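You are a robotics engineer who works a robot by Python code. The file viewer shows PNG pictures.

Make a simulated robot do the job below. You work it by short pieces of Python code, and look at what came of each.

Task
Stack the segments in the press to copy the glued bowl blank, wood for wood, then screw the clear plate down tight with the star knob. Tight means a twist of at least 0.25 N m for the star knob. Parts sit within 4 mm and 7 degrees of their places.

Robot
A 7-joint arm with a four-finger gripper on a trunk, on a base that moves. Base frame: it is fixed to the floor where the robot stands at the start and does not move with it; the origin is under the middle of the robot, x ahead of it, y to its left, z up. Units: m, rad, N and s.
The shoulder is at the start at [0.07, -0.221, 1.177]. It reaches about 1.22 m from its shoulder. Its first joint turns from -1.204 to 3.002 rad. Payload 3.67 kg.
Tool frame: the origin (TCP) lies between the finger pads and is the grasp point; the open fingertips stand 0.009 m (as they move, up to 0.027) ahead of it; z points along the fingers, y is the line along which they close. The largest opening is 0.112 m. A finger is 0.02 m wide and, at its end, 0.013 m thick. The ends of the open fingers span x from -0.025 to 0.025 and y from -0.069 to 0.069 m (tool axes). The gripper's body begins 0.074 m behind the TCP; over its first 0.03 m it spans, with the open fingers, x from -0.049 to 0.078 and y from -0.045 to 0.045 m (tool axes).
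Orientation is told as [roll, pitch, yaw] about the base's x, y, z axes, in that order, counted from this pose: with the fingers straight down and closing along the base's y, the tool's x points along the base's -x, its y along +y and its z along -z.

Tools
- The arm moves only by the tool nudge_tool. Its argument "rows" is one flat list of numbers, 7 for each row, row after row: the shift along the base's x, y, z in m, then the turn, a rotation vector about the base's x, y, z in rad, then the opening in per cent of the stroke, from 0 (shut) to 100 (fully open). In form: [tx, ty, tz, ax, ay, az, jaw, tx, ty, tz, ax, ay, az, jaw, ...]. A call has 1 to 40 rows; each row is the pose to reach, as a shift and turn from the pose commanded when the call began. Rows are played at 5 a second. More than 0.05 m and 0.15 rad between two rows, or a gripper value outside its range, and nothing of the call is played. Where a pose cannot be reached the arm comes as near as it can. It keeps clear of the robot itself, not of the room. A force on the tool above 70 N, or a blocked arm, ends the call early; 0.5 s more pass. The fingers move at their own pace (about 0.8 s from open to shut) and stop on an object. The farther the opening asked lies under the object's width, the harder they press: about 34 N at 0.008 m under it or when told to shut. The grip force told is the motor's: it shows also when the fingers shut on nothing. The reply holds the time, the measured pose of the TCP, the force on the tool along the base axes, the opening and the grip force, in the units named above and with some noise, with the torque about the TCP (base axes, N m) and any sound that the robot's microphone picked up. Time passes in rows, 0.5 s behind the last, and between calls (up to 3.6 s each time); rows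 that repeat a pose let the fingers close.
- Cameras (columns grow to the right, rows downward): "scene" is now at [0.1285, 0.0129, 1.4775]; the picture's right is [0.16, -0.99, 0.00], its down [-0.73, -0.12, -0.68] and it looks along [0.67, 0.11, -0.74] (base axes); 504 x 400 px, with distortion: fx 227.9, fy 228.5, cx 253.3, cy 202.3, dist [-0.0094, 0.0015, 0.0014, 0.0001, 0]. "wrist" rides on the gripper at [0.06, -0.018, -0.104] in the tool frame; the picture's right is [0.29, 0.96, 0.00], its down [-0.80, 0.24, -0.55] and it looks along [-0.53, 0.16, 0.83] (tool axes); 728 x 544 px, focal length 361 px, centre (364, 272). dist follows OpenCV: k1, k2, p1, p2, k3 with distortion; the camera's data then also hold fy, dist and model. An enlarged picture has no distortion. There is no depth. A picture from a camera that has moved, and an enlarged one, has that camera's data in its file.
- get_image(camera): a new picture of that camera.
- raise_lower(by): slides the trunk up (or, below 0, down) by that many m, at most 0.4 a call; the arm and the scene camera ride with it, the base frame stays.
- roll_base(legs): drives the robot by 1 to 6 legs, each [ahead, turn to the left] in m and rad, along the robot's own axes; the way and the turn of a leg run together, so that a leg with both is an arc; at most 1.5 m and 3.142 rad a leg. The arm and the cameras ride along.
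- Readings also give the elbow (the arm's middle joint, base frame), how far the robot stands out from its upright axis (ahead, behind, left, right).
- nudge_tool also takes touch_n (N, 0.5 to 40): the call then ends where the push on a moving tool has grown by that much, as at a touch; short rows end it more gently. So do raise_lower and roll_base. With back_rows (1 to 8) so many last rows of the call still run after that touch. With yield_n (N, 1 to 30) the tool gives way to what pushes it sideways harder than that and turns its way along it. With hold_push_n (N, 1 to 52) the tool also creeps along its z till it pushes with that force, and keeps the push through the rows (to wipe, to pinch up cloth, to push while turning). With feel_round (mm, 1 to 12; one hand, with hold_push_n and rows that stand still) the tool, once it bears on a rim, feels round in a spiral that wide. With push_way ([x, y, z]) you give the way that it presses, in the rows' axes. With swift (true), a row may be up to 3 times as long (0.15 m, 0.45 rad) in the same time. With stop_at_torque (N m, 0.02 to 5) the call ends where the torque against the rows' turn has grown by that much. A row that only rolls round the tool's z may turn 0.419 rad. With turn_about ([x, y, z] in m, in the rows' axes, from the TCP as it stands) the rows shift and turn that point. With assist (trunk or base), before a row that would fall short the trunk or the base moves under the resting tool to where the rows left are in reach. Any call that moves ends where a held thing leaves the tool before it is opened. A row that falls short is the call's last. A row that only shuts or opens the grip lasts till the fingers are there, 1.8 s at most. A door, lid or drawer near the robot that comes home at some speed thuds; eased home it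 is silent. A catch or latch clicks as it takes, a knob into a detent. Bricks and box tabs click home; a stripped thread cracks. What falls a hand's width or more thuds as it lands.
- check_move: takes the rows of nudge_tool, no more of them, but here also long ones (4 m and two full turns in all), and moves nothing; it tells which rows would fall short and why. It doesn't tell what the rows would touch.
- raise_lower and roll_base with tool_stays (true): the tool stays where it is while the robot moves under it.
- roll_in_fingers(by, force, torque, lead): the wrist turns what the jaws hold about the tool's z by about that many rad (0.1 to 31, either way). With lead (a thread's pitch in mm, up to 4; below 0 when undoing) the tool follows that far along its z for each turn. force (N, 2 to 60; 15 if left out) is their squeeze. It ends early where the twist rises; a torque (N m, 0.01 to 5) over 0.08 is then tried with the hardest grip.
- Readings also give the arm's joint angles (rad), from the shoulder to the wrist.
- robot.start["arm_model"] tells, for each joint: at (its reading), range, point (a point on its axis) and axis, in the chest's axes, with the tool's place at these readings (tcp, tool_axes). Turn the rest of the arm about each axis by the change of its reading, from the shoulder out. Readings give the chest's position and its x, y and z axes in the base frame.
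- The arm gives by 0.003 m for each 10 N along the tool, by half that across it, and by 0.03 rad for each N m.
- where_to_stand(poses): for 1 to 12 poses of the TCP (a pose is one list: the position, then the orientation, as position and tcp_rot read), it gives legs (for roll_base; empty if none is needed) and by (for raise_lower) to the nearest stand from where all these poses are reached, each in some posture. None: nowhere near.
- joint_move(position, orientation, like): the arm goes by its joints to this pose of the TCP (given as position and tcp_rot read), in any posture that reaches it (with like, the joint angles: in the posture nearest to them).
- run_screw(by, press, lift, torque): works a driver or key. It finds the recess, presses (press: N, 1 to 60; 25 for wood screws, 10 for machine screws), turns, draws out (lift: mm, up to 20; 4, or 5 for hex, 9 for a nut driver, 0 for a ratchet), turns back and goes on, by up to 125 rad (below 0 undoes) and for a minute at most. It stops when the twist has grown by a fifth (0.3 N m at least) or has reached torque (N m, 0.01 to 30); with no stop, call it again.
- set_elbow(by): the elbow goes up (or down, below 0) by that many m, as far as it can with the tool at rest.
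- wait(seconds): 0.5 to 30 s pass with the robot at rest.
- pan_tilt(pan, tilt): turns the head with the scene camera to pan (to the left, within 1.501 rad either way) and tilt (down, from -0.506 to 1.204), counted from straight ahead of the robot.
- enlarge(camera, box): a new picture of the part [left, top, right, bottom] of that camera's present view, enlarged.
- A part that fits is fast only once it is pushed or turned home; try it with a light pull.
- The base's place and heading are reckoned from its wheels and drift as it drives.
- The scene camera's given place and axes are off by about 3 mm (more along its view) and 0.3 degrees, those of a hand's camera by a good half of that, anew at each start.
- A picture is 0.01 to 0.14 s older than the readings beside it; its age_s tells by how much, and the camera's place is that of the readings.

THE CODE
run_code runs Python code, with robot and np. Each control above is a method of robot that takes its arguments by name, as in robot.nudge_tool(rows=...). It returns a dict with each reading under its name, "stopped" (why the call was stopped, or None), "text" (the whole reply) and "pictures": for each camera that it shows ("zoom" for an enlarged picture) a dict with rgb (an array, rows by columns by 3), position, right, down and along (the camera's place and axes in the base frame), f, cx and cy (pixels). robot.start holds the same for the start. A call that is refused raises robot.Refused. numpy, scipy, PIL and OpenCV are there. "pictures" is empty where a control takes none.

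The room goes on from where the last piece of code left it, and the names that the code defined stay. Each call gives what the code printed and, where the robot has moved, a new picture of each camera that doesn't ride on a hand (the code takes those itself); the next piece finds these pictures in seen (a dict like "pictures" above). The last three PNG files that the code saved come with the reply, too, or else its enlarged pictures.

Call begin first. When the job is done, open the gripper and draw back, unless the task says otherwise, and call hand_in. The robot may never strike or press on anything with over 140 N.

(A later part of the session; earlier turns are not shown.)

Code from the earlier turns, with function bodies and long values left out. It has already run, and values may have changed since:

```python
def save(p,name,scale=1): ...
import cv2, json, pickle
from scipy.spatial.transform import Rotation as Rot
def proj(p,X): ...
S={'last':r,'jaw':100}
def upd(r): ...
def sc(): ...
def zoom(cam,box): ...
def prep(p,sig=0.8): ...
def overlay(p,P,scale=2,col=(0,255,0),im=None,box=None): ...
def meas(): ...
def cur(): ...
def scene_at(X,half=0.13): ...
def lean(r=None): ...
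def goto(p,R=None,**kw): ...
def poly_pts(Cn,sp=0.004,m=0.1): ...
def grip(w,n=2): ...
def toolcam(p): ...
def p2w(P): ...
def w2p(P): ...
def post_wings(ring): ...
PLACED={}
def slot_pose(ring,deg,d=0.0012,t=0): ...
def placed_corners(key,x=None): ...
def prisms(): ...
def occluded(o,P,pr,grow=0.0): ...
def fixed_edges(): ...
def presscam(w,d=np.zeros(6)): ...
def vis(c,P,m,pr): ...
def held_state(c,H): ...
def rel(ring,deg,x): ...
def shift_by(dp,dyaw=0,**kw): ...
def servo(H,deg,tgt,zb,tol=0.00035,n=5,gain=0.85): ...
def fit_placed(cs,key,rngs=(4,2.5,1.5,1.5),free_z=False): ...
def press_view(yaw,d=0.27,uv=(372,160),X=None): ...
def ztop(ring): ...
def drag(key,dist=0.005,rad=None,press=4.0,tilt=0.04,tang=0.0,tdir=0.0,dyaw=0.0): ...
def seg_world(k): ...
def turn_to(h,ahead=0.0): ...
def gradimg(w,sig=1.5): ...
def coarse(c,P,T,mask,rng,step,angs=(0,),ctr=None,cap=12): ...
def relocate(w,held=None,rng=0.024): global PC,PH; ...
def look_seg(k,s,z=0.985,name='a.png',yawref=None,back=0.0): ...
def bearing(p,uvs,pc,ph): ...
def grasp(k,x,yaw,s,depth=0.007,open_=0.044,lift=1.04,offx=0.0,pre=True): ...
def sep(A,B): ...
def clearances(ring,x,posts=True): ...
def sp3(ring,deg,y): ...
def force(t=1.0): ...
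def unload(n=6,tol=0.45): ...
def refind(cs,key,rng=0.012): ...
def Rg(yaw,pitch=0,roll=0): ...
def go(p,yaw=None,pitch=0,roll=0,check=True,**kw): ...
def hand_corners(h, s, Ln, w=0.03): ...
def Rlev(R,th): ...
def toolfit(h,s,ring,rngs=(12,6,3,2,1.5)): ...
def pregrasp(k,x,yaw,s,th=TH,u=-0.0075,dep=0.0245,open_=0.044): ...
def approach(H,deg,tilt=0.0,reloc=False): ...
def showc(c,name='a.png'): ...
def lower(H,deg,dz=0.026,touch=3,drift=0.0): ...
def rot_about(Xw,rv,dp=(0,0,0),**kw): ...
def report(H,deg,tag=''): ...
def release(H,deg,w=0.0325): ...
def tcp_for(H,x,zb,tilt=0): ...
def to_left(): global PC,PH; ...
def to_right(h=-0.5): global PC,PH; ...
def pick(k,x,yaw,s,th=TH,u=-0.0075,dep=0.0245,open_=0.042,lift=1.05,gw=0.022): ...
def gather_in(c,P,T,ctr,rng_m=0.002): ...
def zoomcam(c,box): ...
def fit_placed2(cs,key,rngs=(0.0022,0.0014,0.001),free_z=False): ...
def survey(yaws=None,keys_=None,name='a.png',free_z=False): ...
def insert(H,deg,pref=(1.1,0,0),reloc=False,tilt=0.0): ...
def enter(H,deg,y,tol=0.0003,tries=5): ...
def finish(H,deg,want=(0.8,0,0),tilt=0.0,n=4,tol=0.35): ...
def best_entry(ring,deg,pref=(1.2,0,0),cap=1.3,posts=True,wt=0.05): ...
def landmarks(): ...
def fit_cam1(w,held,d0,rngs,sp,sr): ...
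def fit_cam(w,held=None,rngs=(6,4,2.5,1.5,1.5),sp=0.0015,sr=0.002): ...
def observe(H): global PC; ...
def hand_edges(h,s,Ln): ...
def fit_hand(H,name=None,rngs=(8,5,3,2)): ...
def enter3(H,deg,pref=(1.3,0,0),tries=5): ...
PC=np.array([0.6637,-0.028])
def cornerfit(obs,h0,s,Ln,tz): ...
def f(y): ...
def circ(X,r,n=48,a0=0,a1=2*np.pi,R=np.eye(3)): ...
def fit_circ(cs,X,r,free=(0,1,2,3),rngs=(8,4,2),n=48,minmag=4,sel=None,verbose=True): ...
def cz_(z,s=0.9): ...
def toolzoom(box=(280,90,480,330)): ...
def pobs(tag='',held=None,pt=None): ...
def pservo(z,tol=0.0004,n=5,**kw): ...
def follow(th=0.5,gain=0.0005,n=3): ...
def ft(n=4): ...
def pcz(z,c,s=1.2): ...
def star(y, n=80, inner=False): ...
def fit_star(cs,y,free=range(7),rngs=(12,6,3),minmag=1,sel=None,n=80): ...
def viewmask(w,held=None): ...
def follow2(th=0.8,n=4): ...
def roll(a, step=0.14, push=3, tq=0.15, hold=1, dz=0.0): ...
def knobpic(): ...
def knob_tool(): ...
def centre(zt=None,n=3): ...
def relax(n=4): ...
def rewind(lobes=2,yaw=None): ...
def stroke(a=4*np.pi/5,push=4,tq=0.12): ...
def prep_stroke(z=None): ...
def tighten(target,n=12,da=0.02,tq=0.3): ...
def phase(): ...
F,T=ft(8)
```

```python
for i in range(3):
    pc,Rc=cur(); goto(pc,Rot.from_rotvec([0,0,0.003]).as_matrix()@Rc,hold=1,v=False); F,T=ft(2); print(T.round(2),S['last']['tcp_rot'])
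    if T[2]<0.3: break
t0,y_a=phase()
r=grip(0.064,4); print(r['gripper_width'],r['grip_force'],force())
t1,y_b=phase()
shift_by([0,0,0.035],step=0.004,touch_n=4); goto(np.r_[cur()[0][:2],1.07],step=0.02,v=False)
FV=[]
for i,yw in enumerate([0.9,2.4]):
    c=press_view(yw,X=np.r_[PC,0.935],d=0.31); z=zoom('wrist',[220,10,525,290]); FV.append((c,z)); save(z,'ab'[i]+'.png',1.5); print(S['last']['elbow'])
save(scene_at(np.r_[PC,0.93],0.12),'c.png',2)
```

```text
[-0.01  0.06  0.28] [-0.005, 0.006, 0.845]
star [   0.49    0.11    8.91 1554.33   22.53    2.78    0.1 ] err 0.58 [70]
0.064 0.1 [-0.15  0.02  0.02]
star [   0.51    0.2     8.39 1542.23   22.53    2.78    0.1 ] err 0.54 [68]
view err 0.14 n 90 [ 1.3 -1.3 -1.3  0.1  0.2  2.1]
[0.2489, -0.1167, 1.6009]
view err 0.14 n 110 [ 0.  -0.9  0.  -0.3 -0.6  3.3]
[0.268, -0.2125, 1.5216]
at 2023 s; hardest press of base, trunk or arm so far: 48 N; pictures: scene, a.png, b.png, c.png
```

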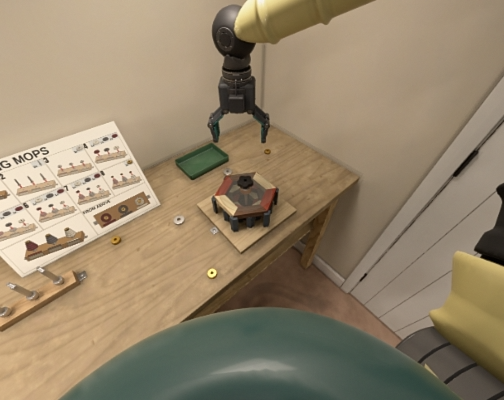

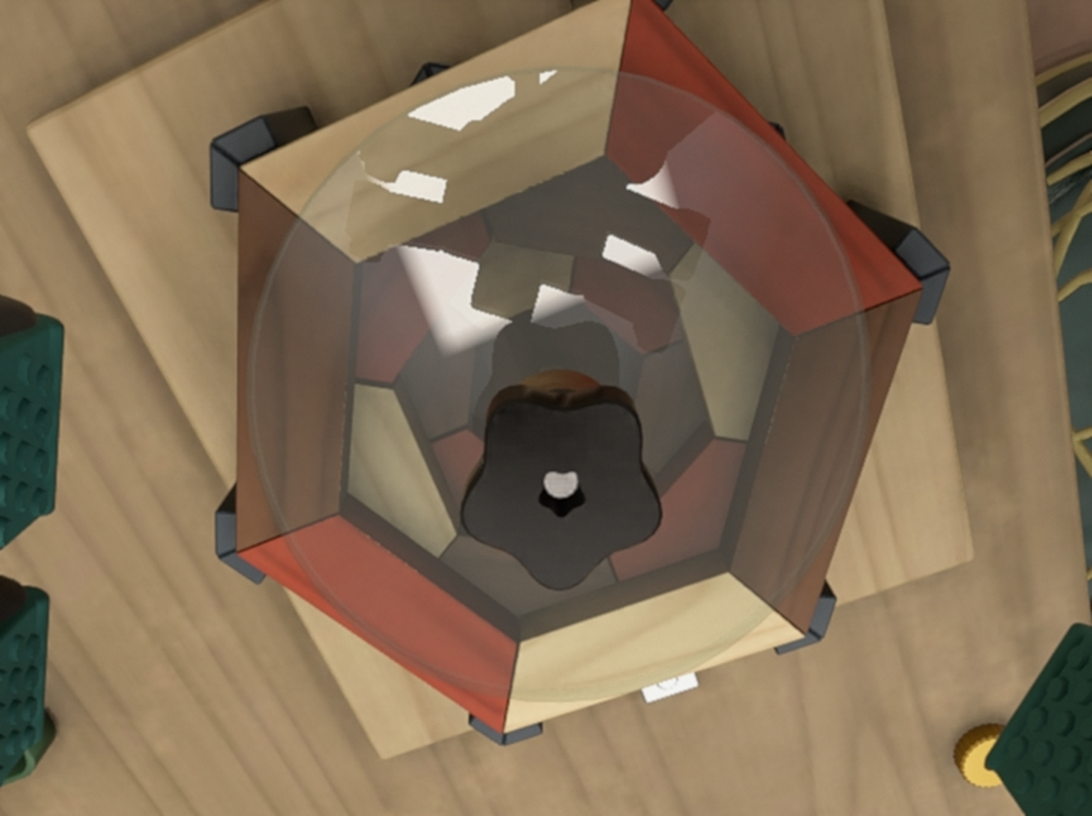

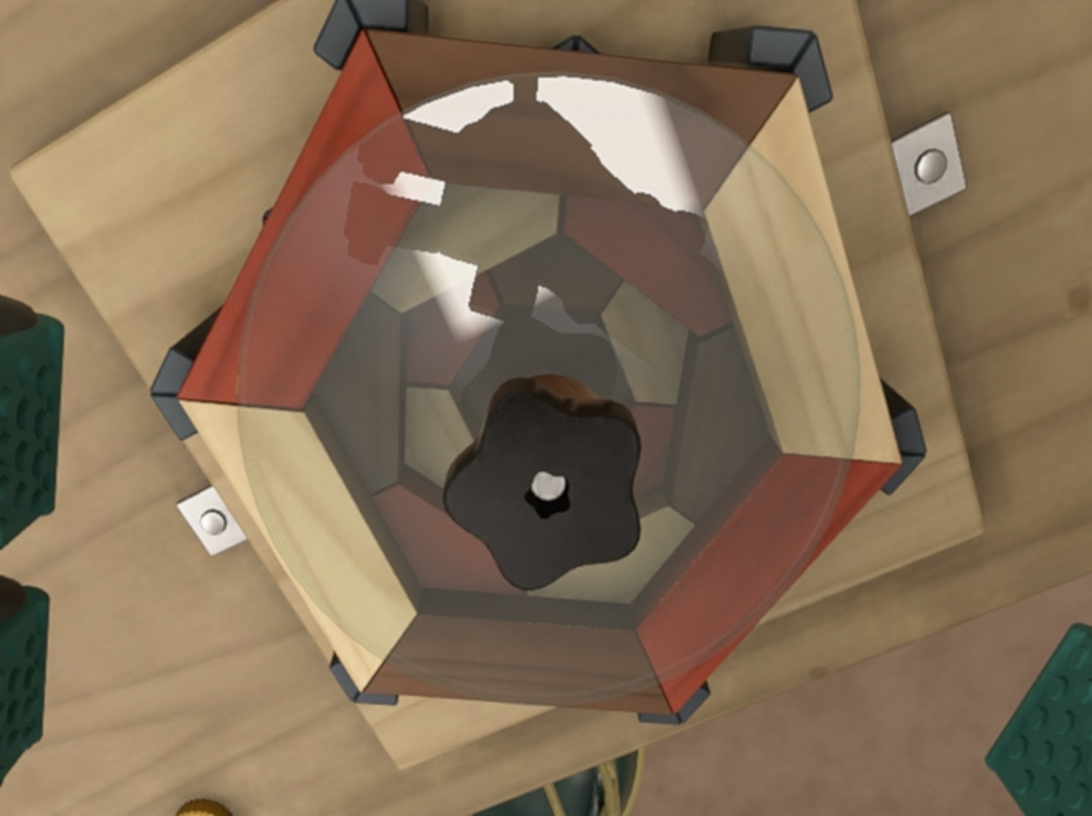

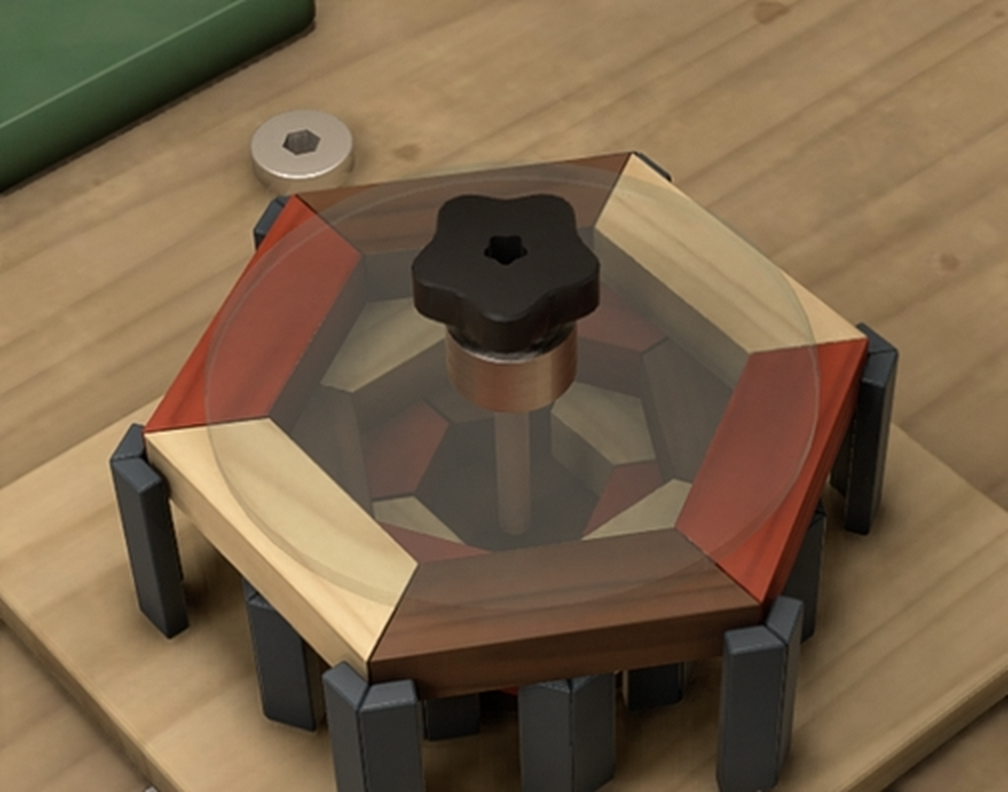

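```python
cs=[]
for c,z in FV:
    z['w']=c['w']; cz=presscam(z,c['d']); cz['sm']=prep(z,0.9)
    u,v=np.meshgrid(np.arange(728),np.arange(544)); U=((u-z['cx'])/z['f']*361+364).astype(np.float32); W=((v-z['cy'])/z['f']*361+272).astype(np.float32)
    m=cv2.remap(c['mask'],U,W,cv2.INTER_NEAREST); kn=np.vstack([circ([0,0,0.987],0.028,16)[0],circ([0,0,0.942],0.02,16)[0]])
    cv2.fillConvexPoly(m,cv2.convexHull(proj(cz,kn).astype(np.int32)),0); cz['mask']=m; cz['P']=c['P']; cs.append(cz)
OLD={k:v.copy() for k,v in PLACED.items()}
for k in sorted(PLACED):
    try: fit_placed2(cs,k,free_z=False)
    except Exception as e: print(k,'no fit',e)
im=None
for k in PLACED: im=overlay(cs[0],poly_pts(placed_corners(k))[0][~occluded(cs[0]['position'],poly_pts(placed_corners(k))[0]+[0,0,0.0005],prisms())],1.5,(0,255,255),im)
save({'rgb':im},'a.png')
go([0.60,0.05,1.20],1.0,step=0.03,v=False); print(S['last']['elbow'],S['last']['gripper_width'],lean())
r=upd(robot.pan_tilt(pan=0.95,tilt=0.75)); save(sc(),'b.png',2); save(scene_at([0.95,0.885,0.89],0.14),'c.png',2)
```

```text
(1, 30) R_h d,t,ang [ 0.61 -0.23 -0.  ] z 0.8960 err 0.11 n 20
(1, 90) M_k d,t,ang [0.31 0.31 0.55] z 0.8960 err 0.08 n 9
(1, 150) W_l d,t,ang [ 0.02  0.53 -0.28] z 0.8960 err 0.05 n 9
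(1, 210) R_c d,t,ang [-0.18  0.02 -2.48] z 0.8960 err 0.47 n 19
(1, 270) M_q d,t,ang [ 0.35 -0.48  0.28] z 0.8960 err 0.24 n 29
(1, 330) W_f d,t,ang [ 0.48 -0.92  0.84] z 0.8960 err 0.26 n 28
(2, 0) M_r d,t,ang [ 1.06  0.52 -0.46] z 0.9160 err 0.14 n 28
(2, 60) W_o d,t,ang [ 0.46 -0.45 -0.01] z 0.9160 err 0.16 n 18
(2, 120) R_g d,t,ang [ 0.1  -0.3   0.28] z 0.9160 err 0.17 n 12
(2, 180) M_e d,t,ang [ 0.39 -0.76 -0.17] z 0.9160 err 0.14 n 18
(2, 240) W_n d,t,ang [ 0.86 -1.7  -0.39] z 0.9160 err 0.40 n 27
(2, 300) R_p d,t,ang [ 0.59 -0.62 -0.26] z 0.9160 err 0.24 n 25
(3, 30) R_i d,t,ang [ 1.48 -0.46 -0.52] z 0.9360 err 0.26 n 77
(3, 90) M_m d,t,ang [ 1.66 -0.21 -0.89] z 0.9360 err 0.38 n 77
(3, 150) W_j d,t,ang [ 1.39 -0.58 -0.39] z 0.9360 err 0.42 n 77
(3, 210) R_b d,t,ang [ 0.91  0.03 -0.4 ] z 0.9360 err 0.29 n 75
(3, 270) M_d d,t,ang [ 1.06 -0.93 -0.43] z 0.9360 err 0.55 n 75
(3, 330) W_a d,t,ang [ 1.37 -1.49 -0.56] z 0.9360 err 0.46 n 75
[0.1913, -0.0873, 1.6343] 0.1113 0.0001
at 2027 s; hardest press of base, trunk or arm so far: 48 N; pictures: scene, a.png, b.png, c.png
```

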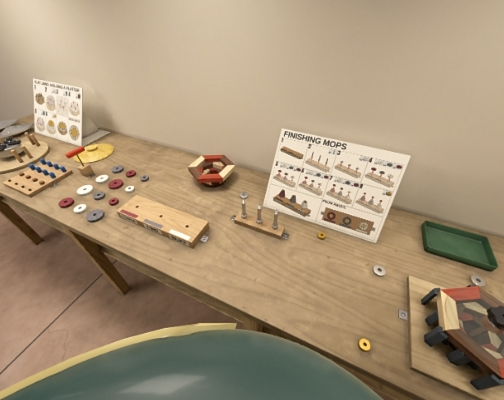

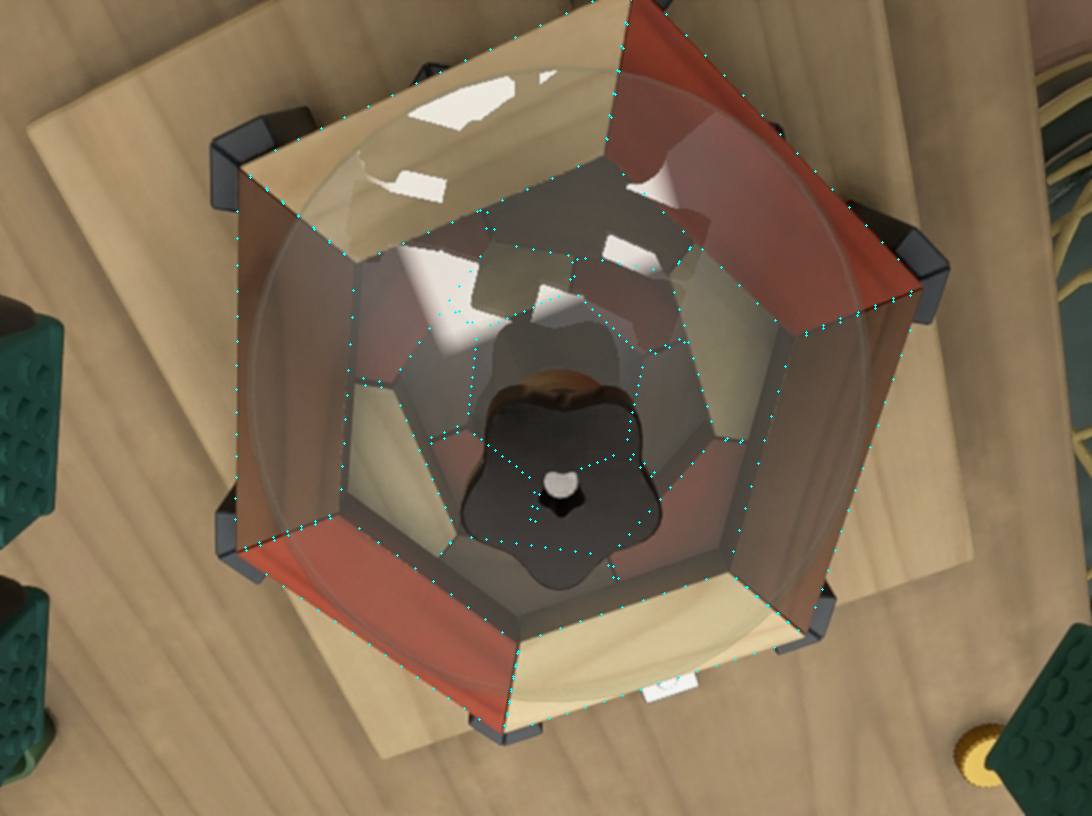

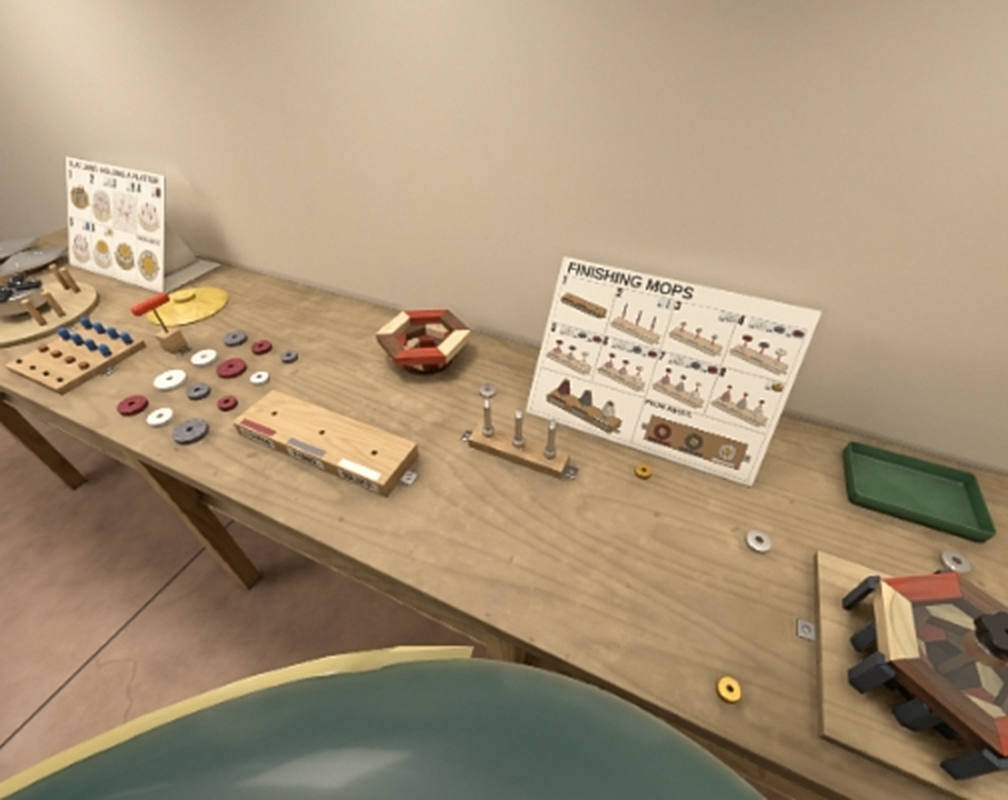

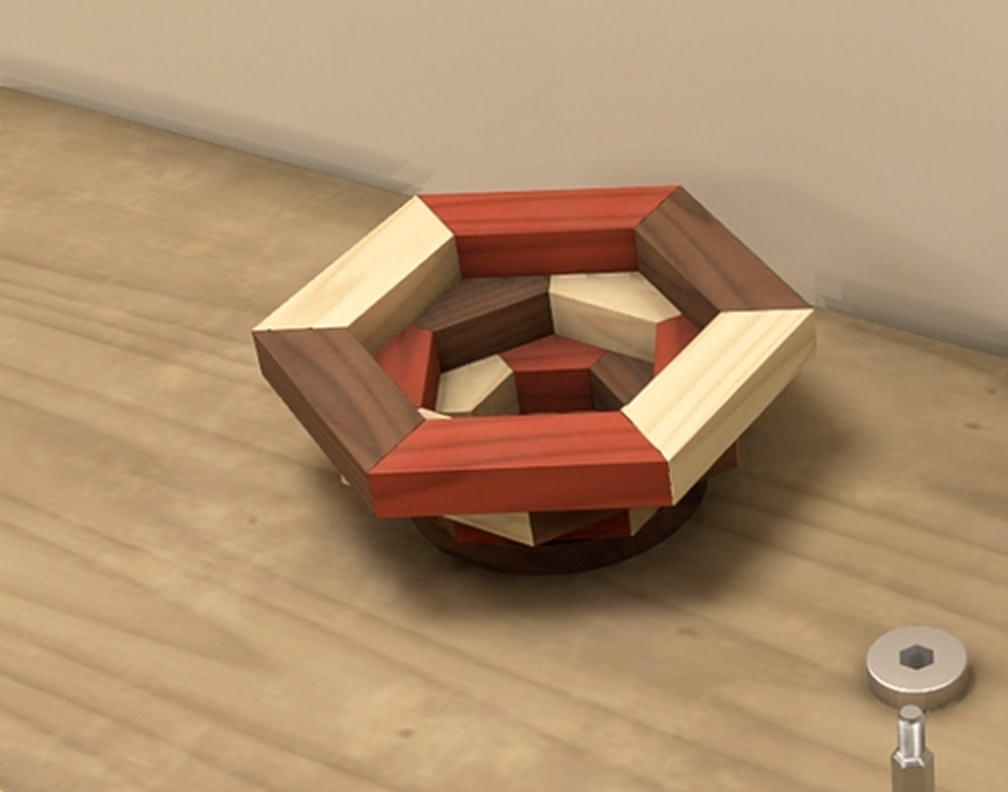

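```python
r=upd(robot.pan_tilt(pan=-0.2,tilt=0.85)); r=upd(robot.wait(seconds=5)); print(r['text'])
save(scene_at(np.r_[PC,0.93],0.14),'c.png',2)
```

```text
t: 2034.0
position: [0.6001, 0.05, 1.2003]
tcp_rot: [0.004, -0.001, 0.994]
force: [1.0, -0.2, -0.8]
mean force: [0.0, -0.05, -0.11]
ft_torque: [-0.01, -0.01, 0.0]
gripper_width: 0.1113
grip_force: 0.0
joint angles: [2.826, 0.342, 0.668, 2.108, -0.532, -1.052, -0.634]
elbow: [0.1918, -0.0866, 1.6345]
trunk travel left (down, up): [-0.618, 0.222]
robot x, y, heading: [0.1577, 0.3628, -0.526]
stands out: [0.617, 0.28, 0.3, 0.465]
chest position: [0.1606, 0.3635, 1.1695]
chest axes: [[0.8651, -0.5016, -0.0001], [0.5016, 0.8651, 0.0003], [0.0, -0.0003, 1.0]]
head pan, tilt: [-0.201, 0.852]
hardest press of base, trunk or arm so far: 48 N
stops so far: 3
at 2034 s; hardest press of base, trunk or arm so far: 48 N; pictures: scene, c.png
```

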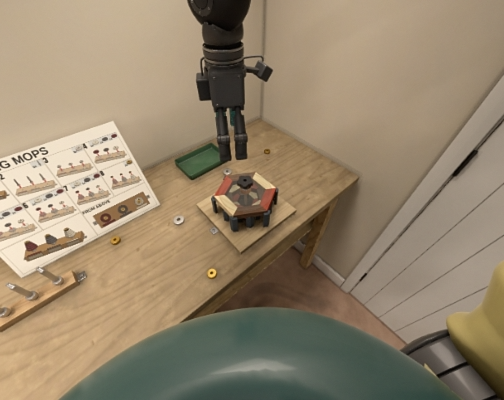

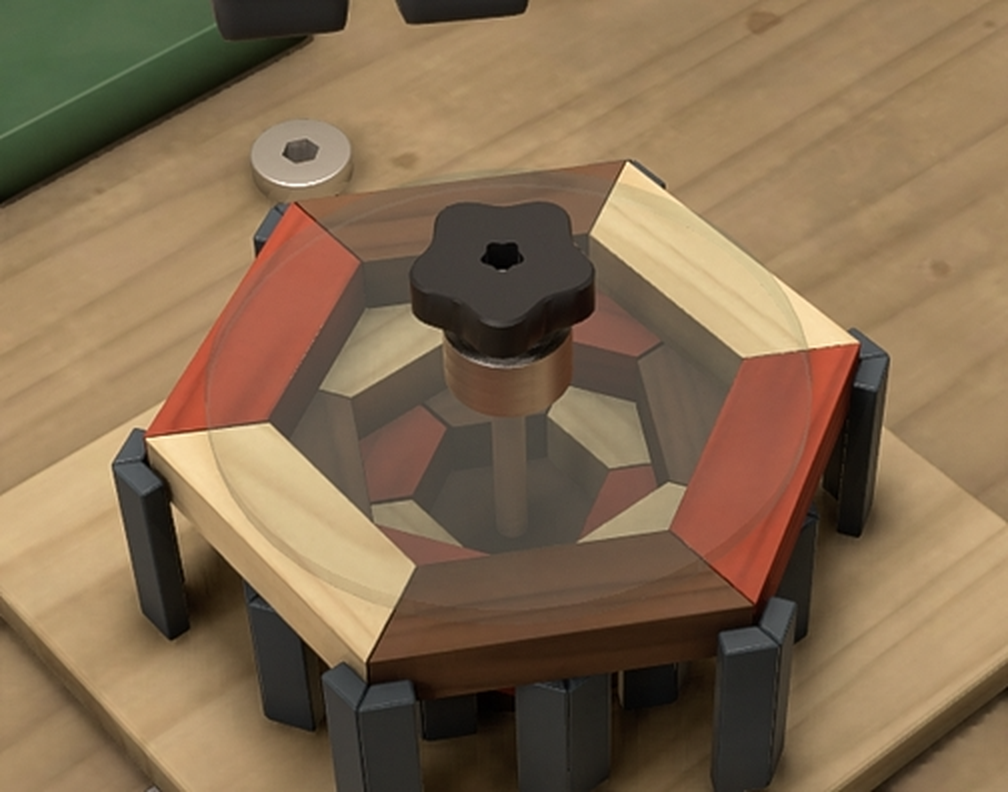

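Request:
hand_in()

```text
Handed in.
```

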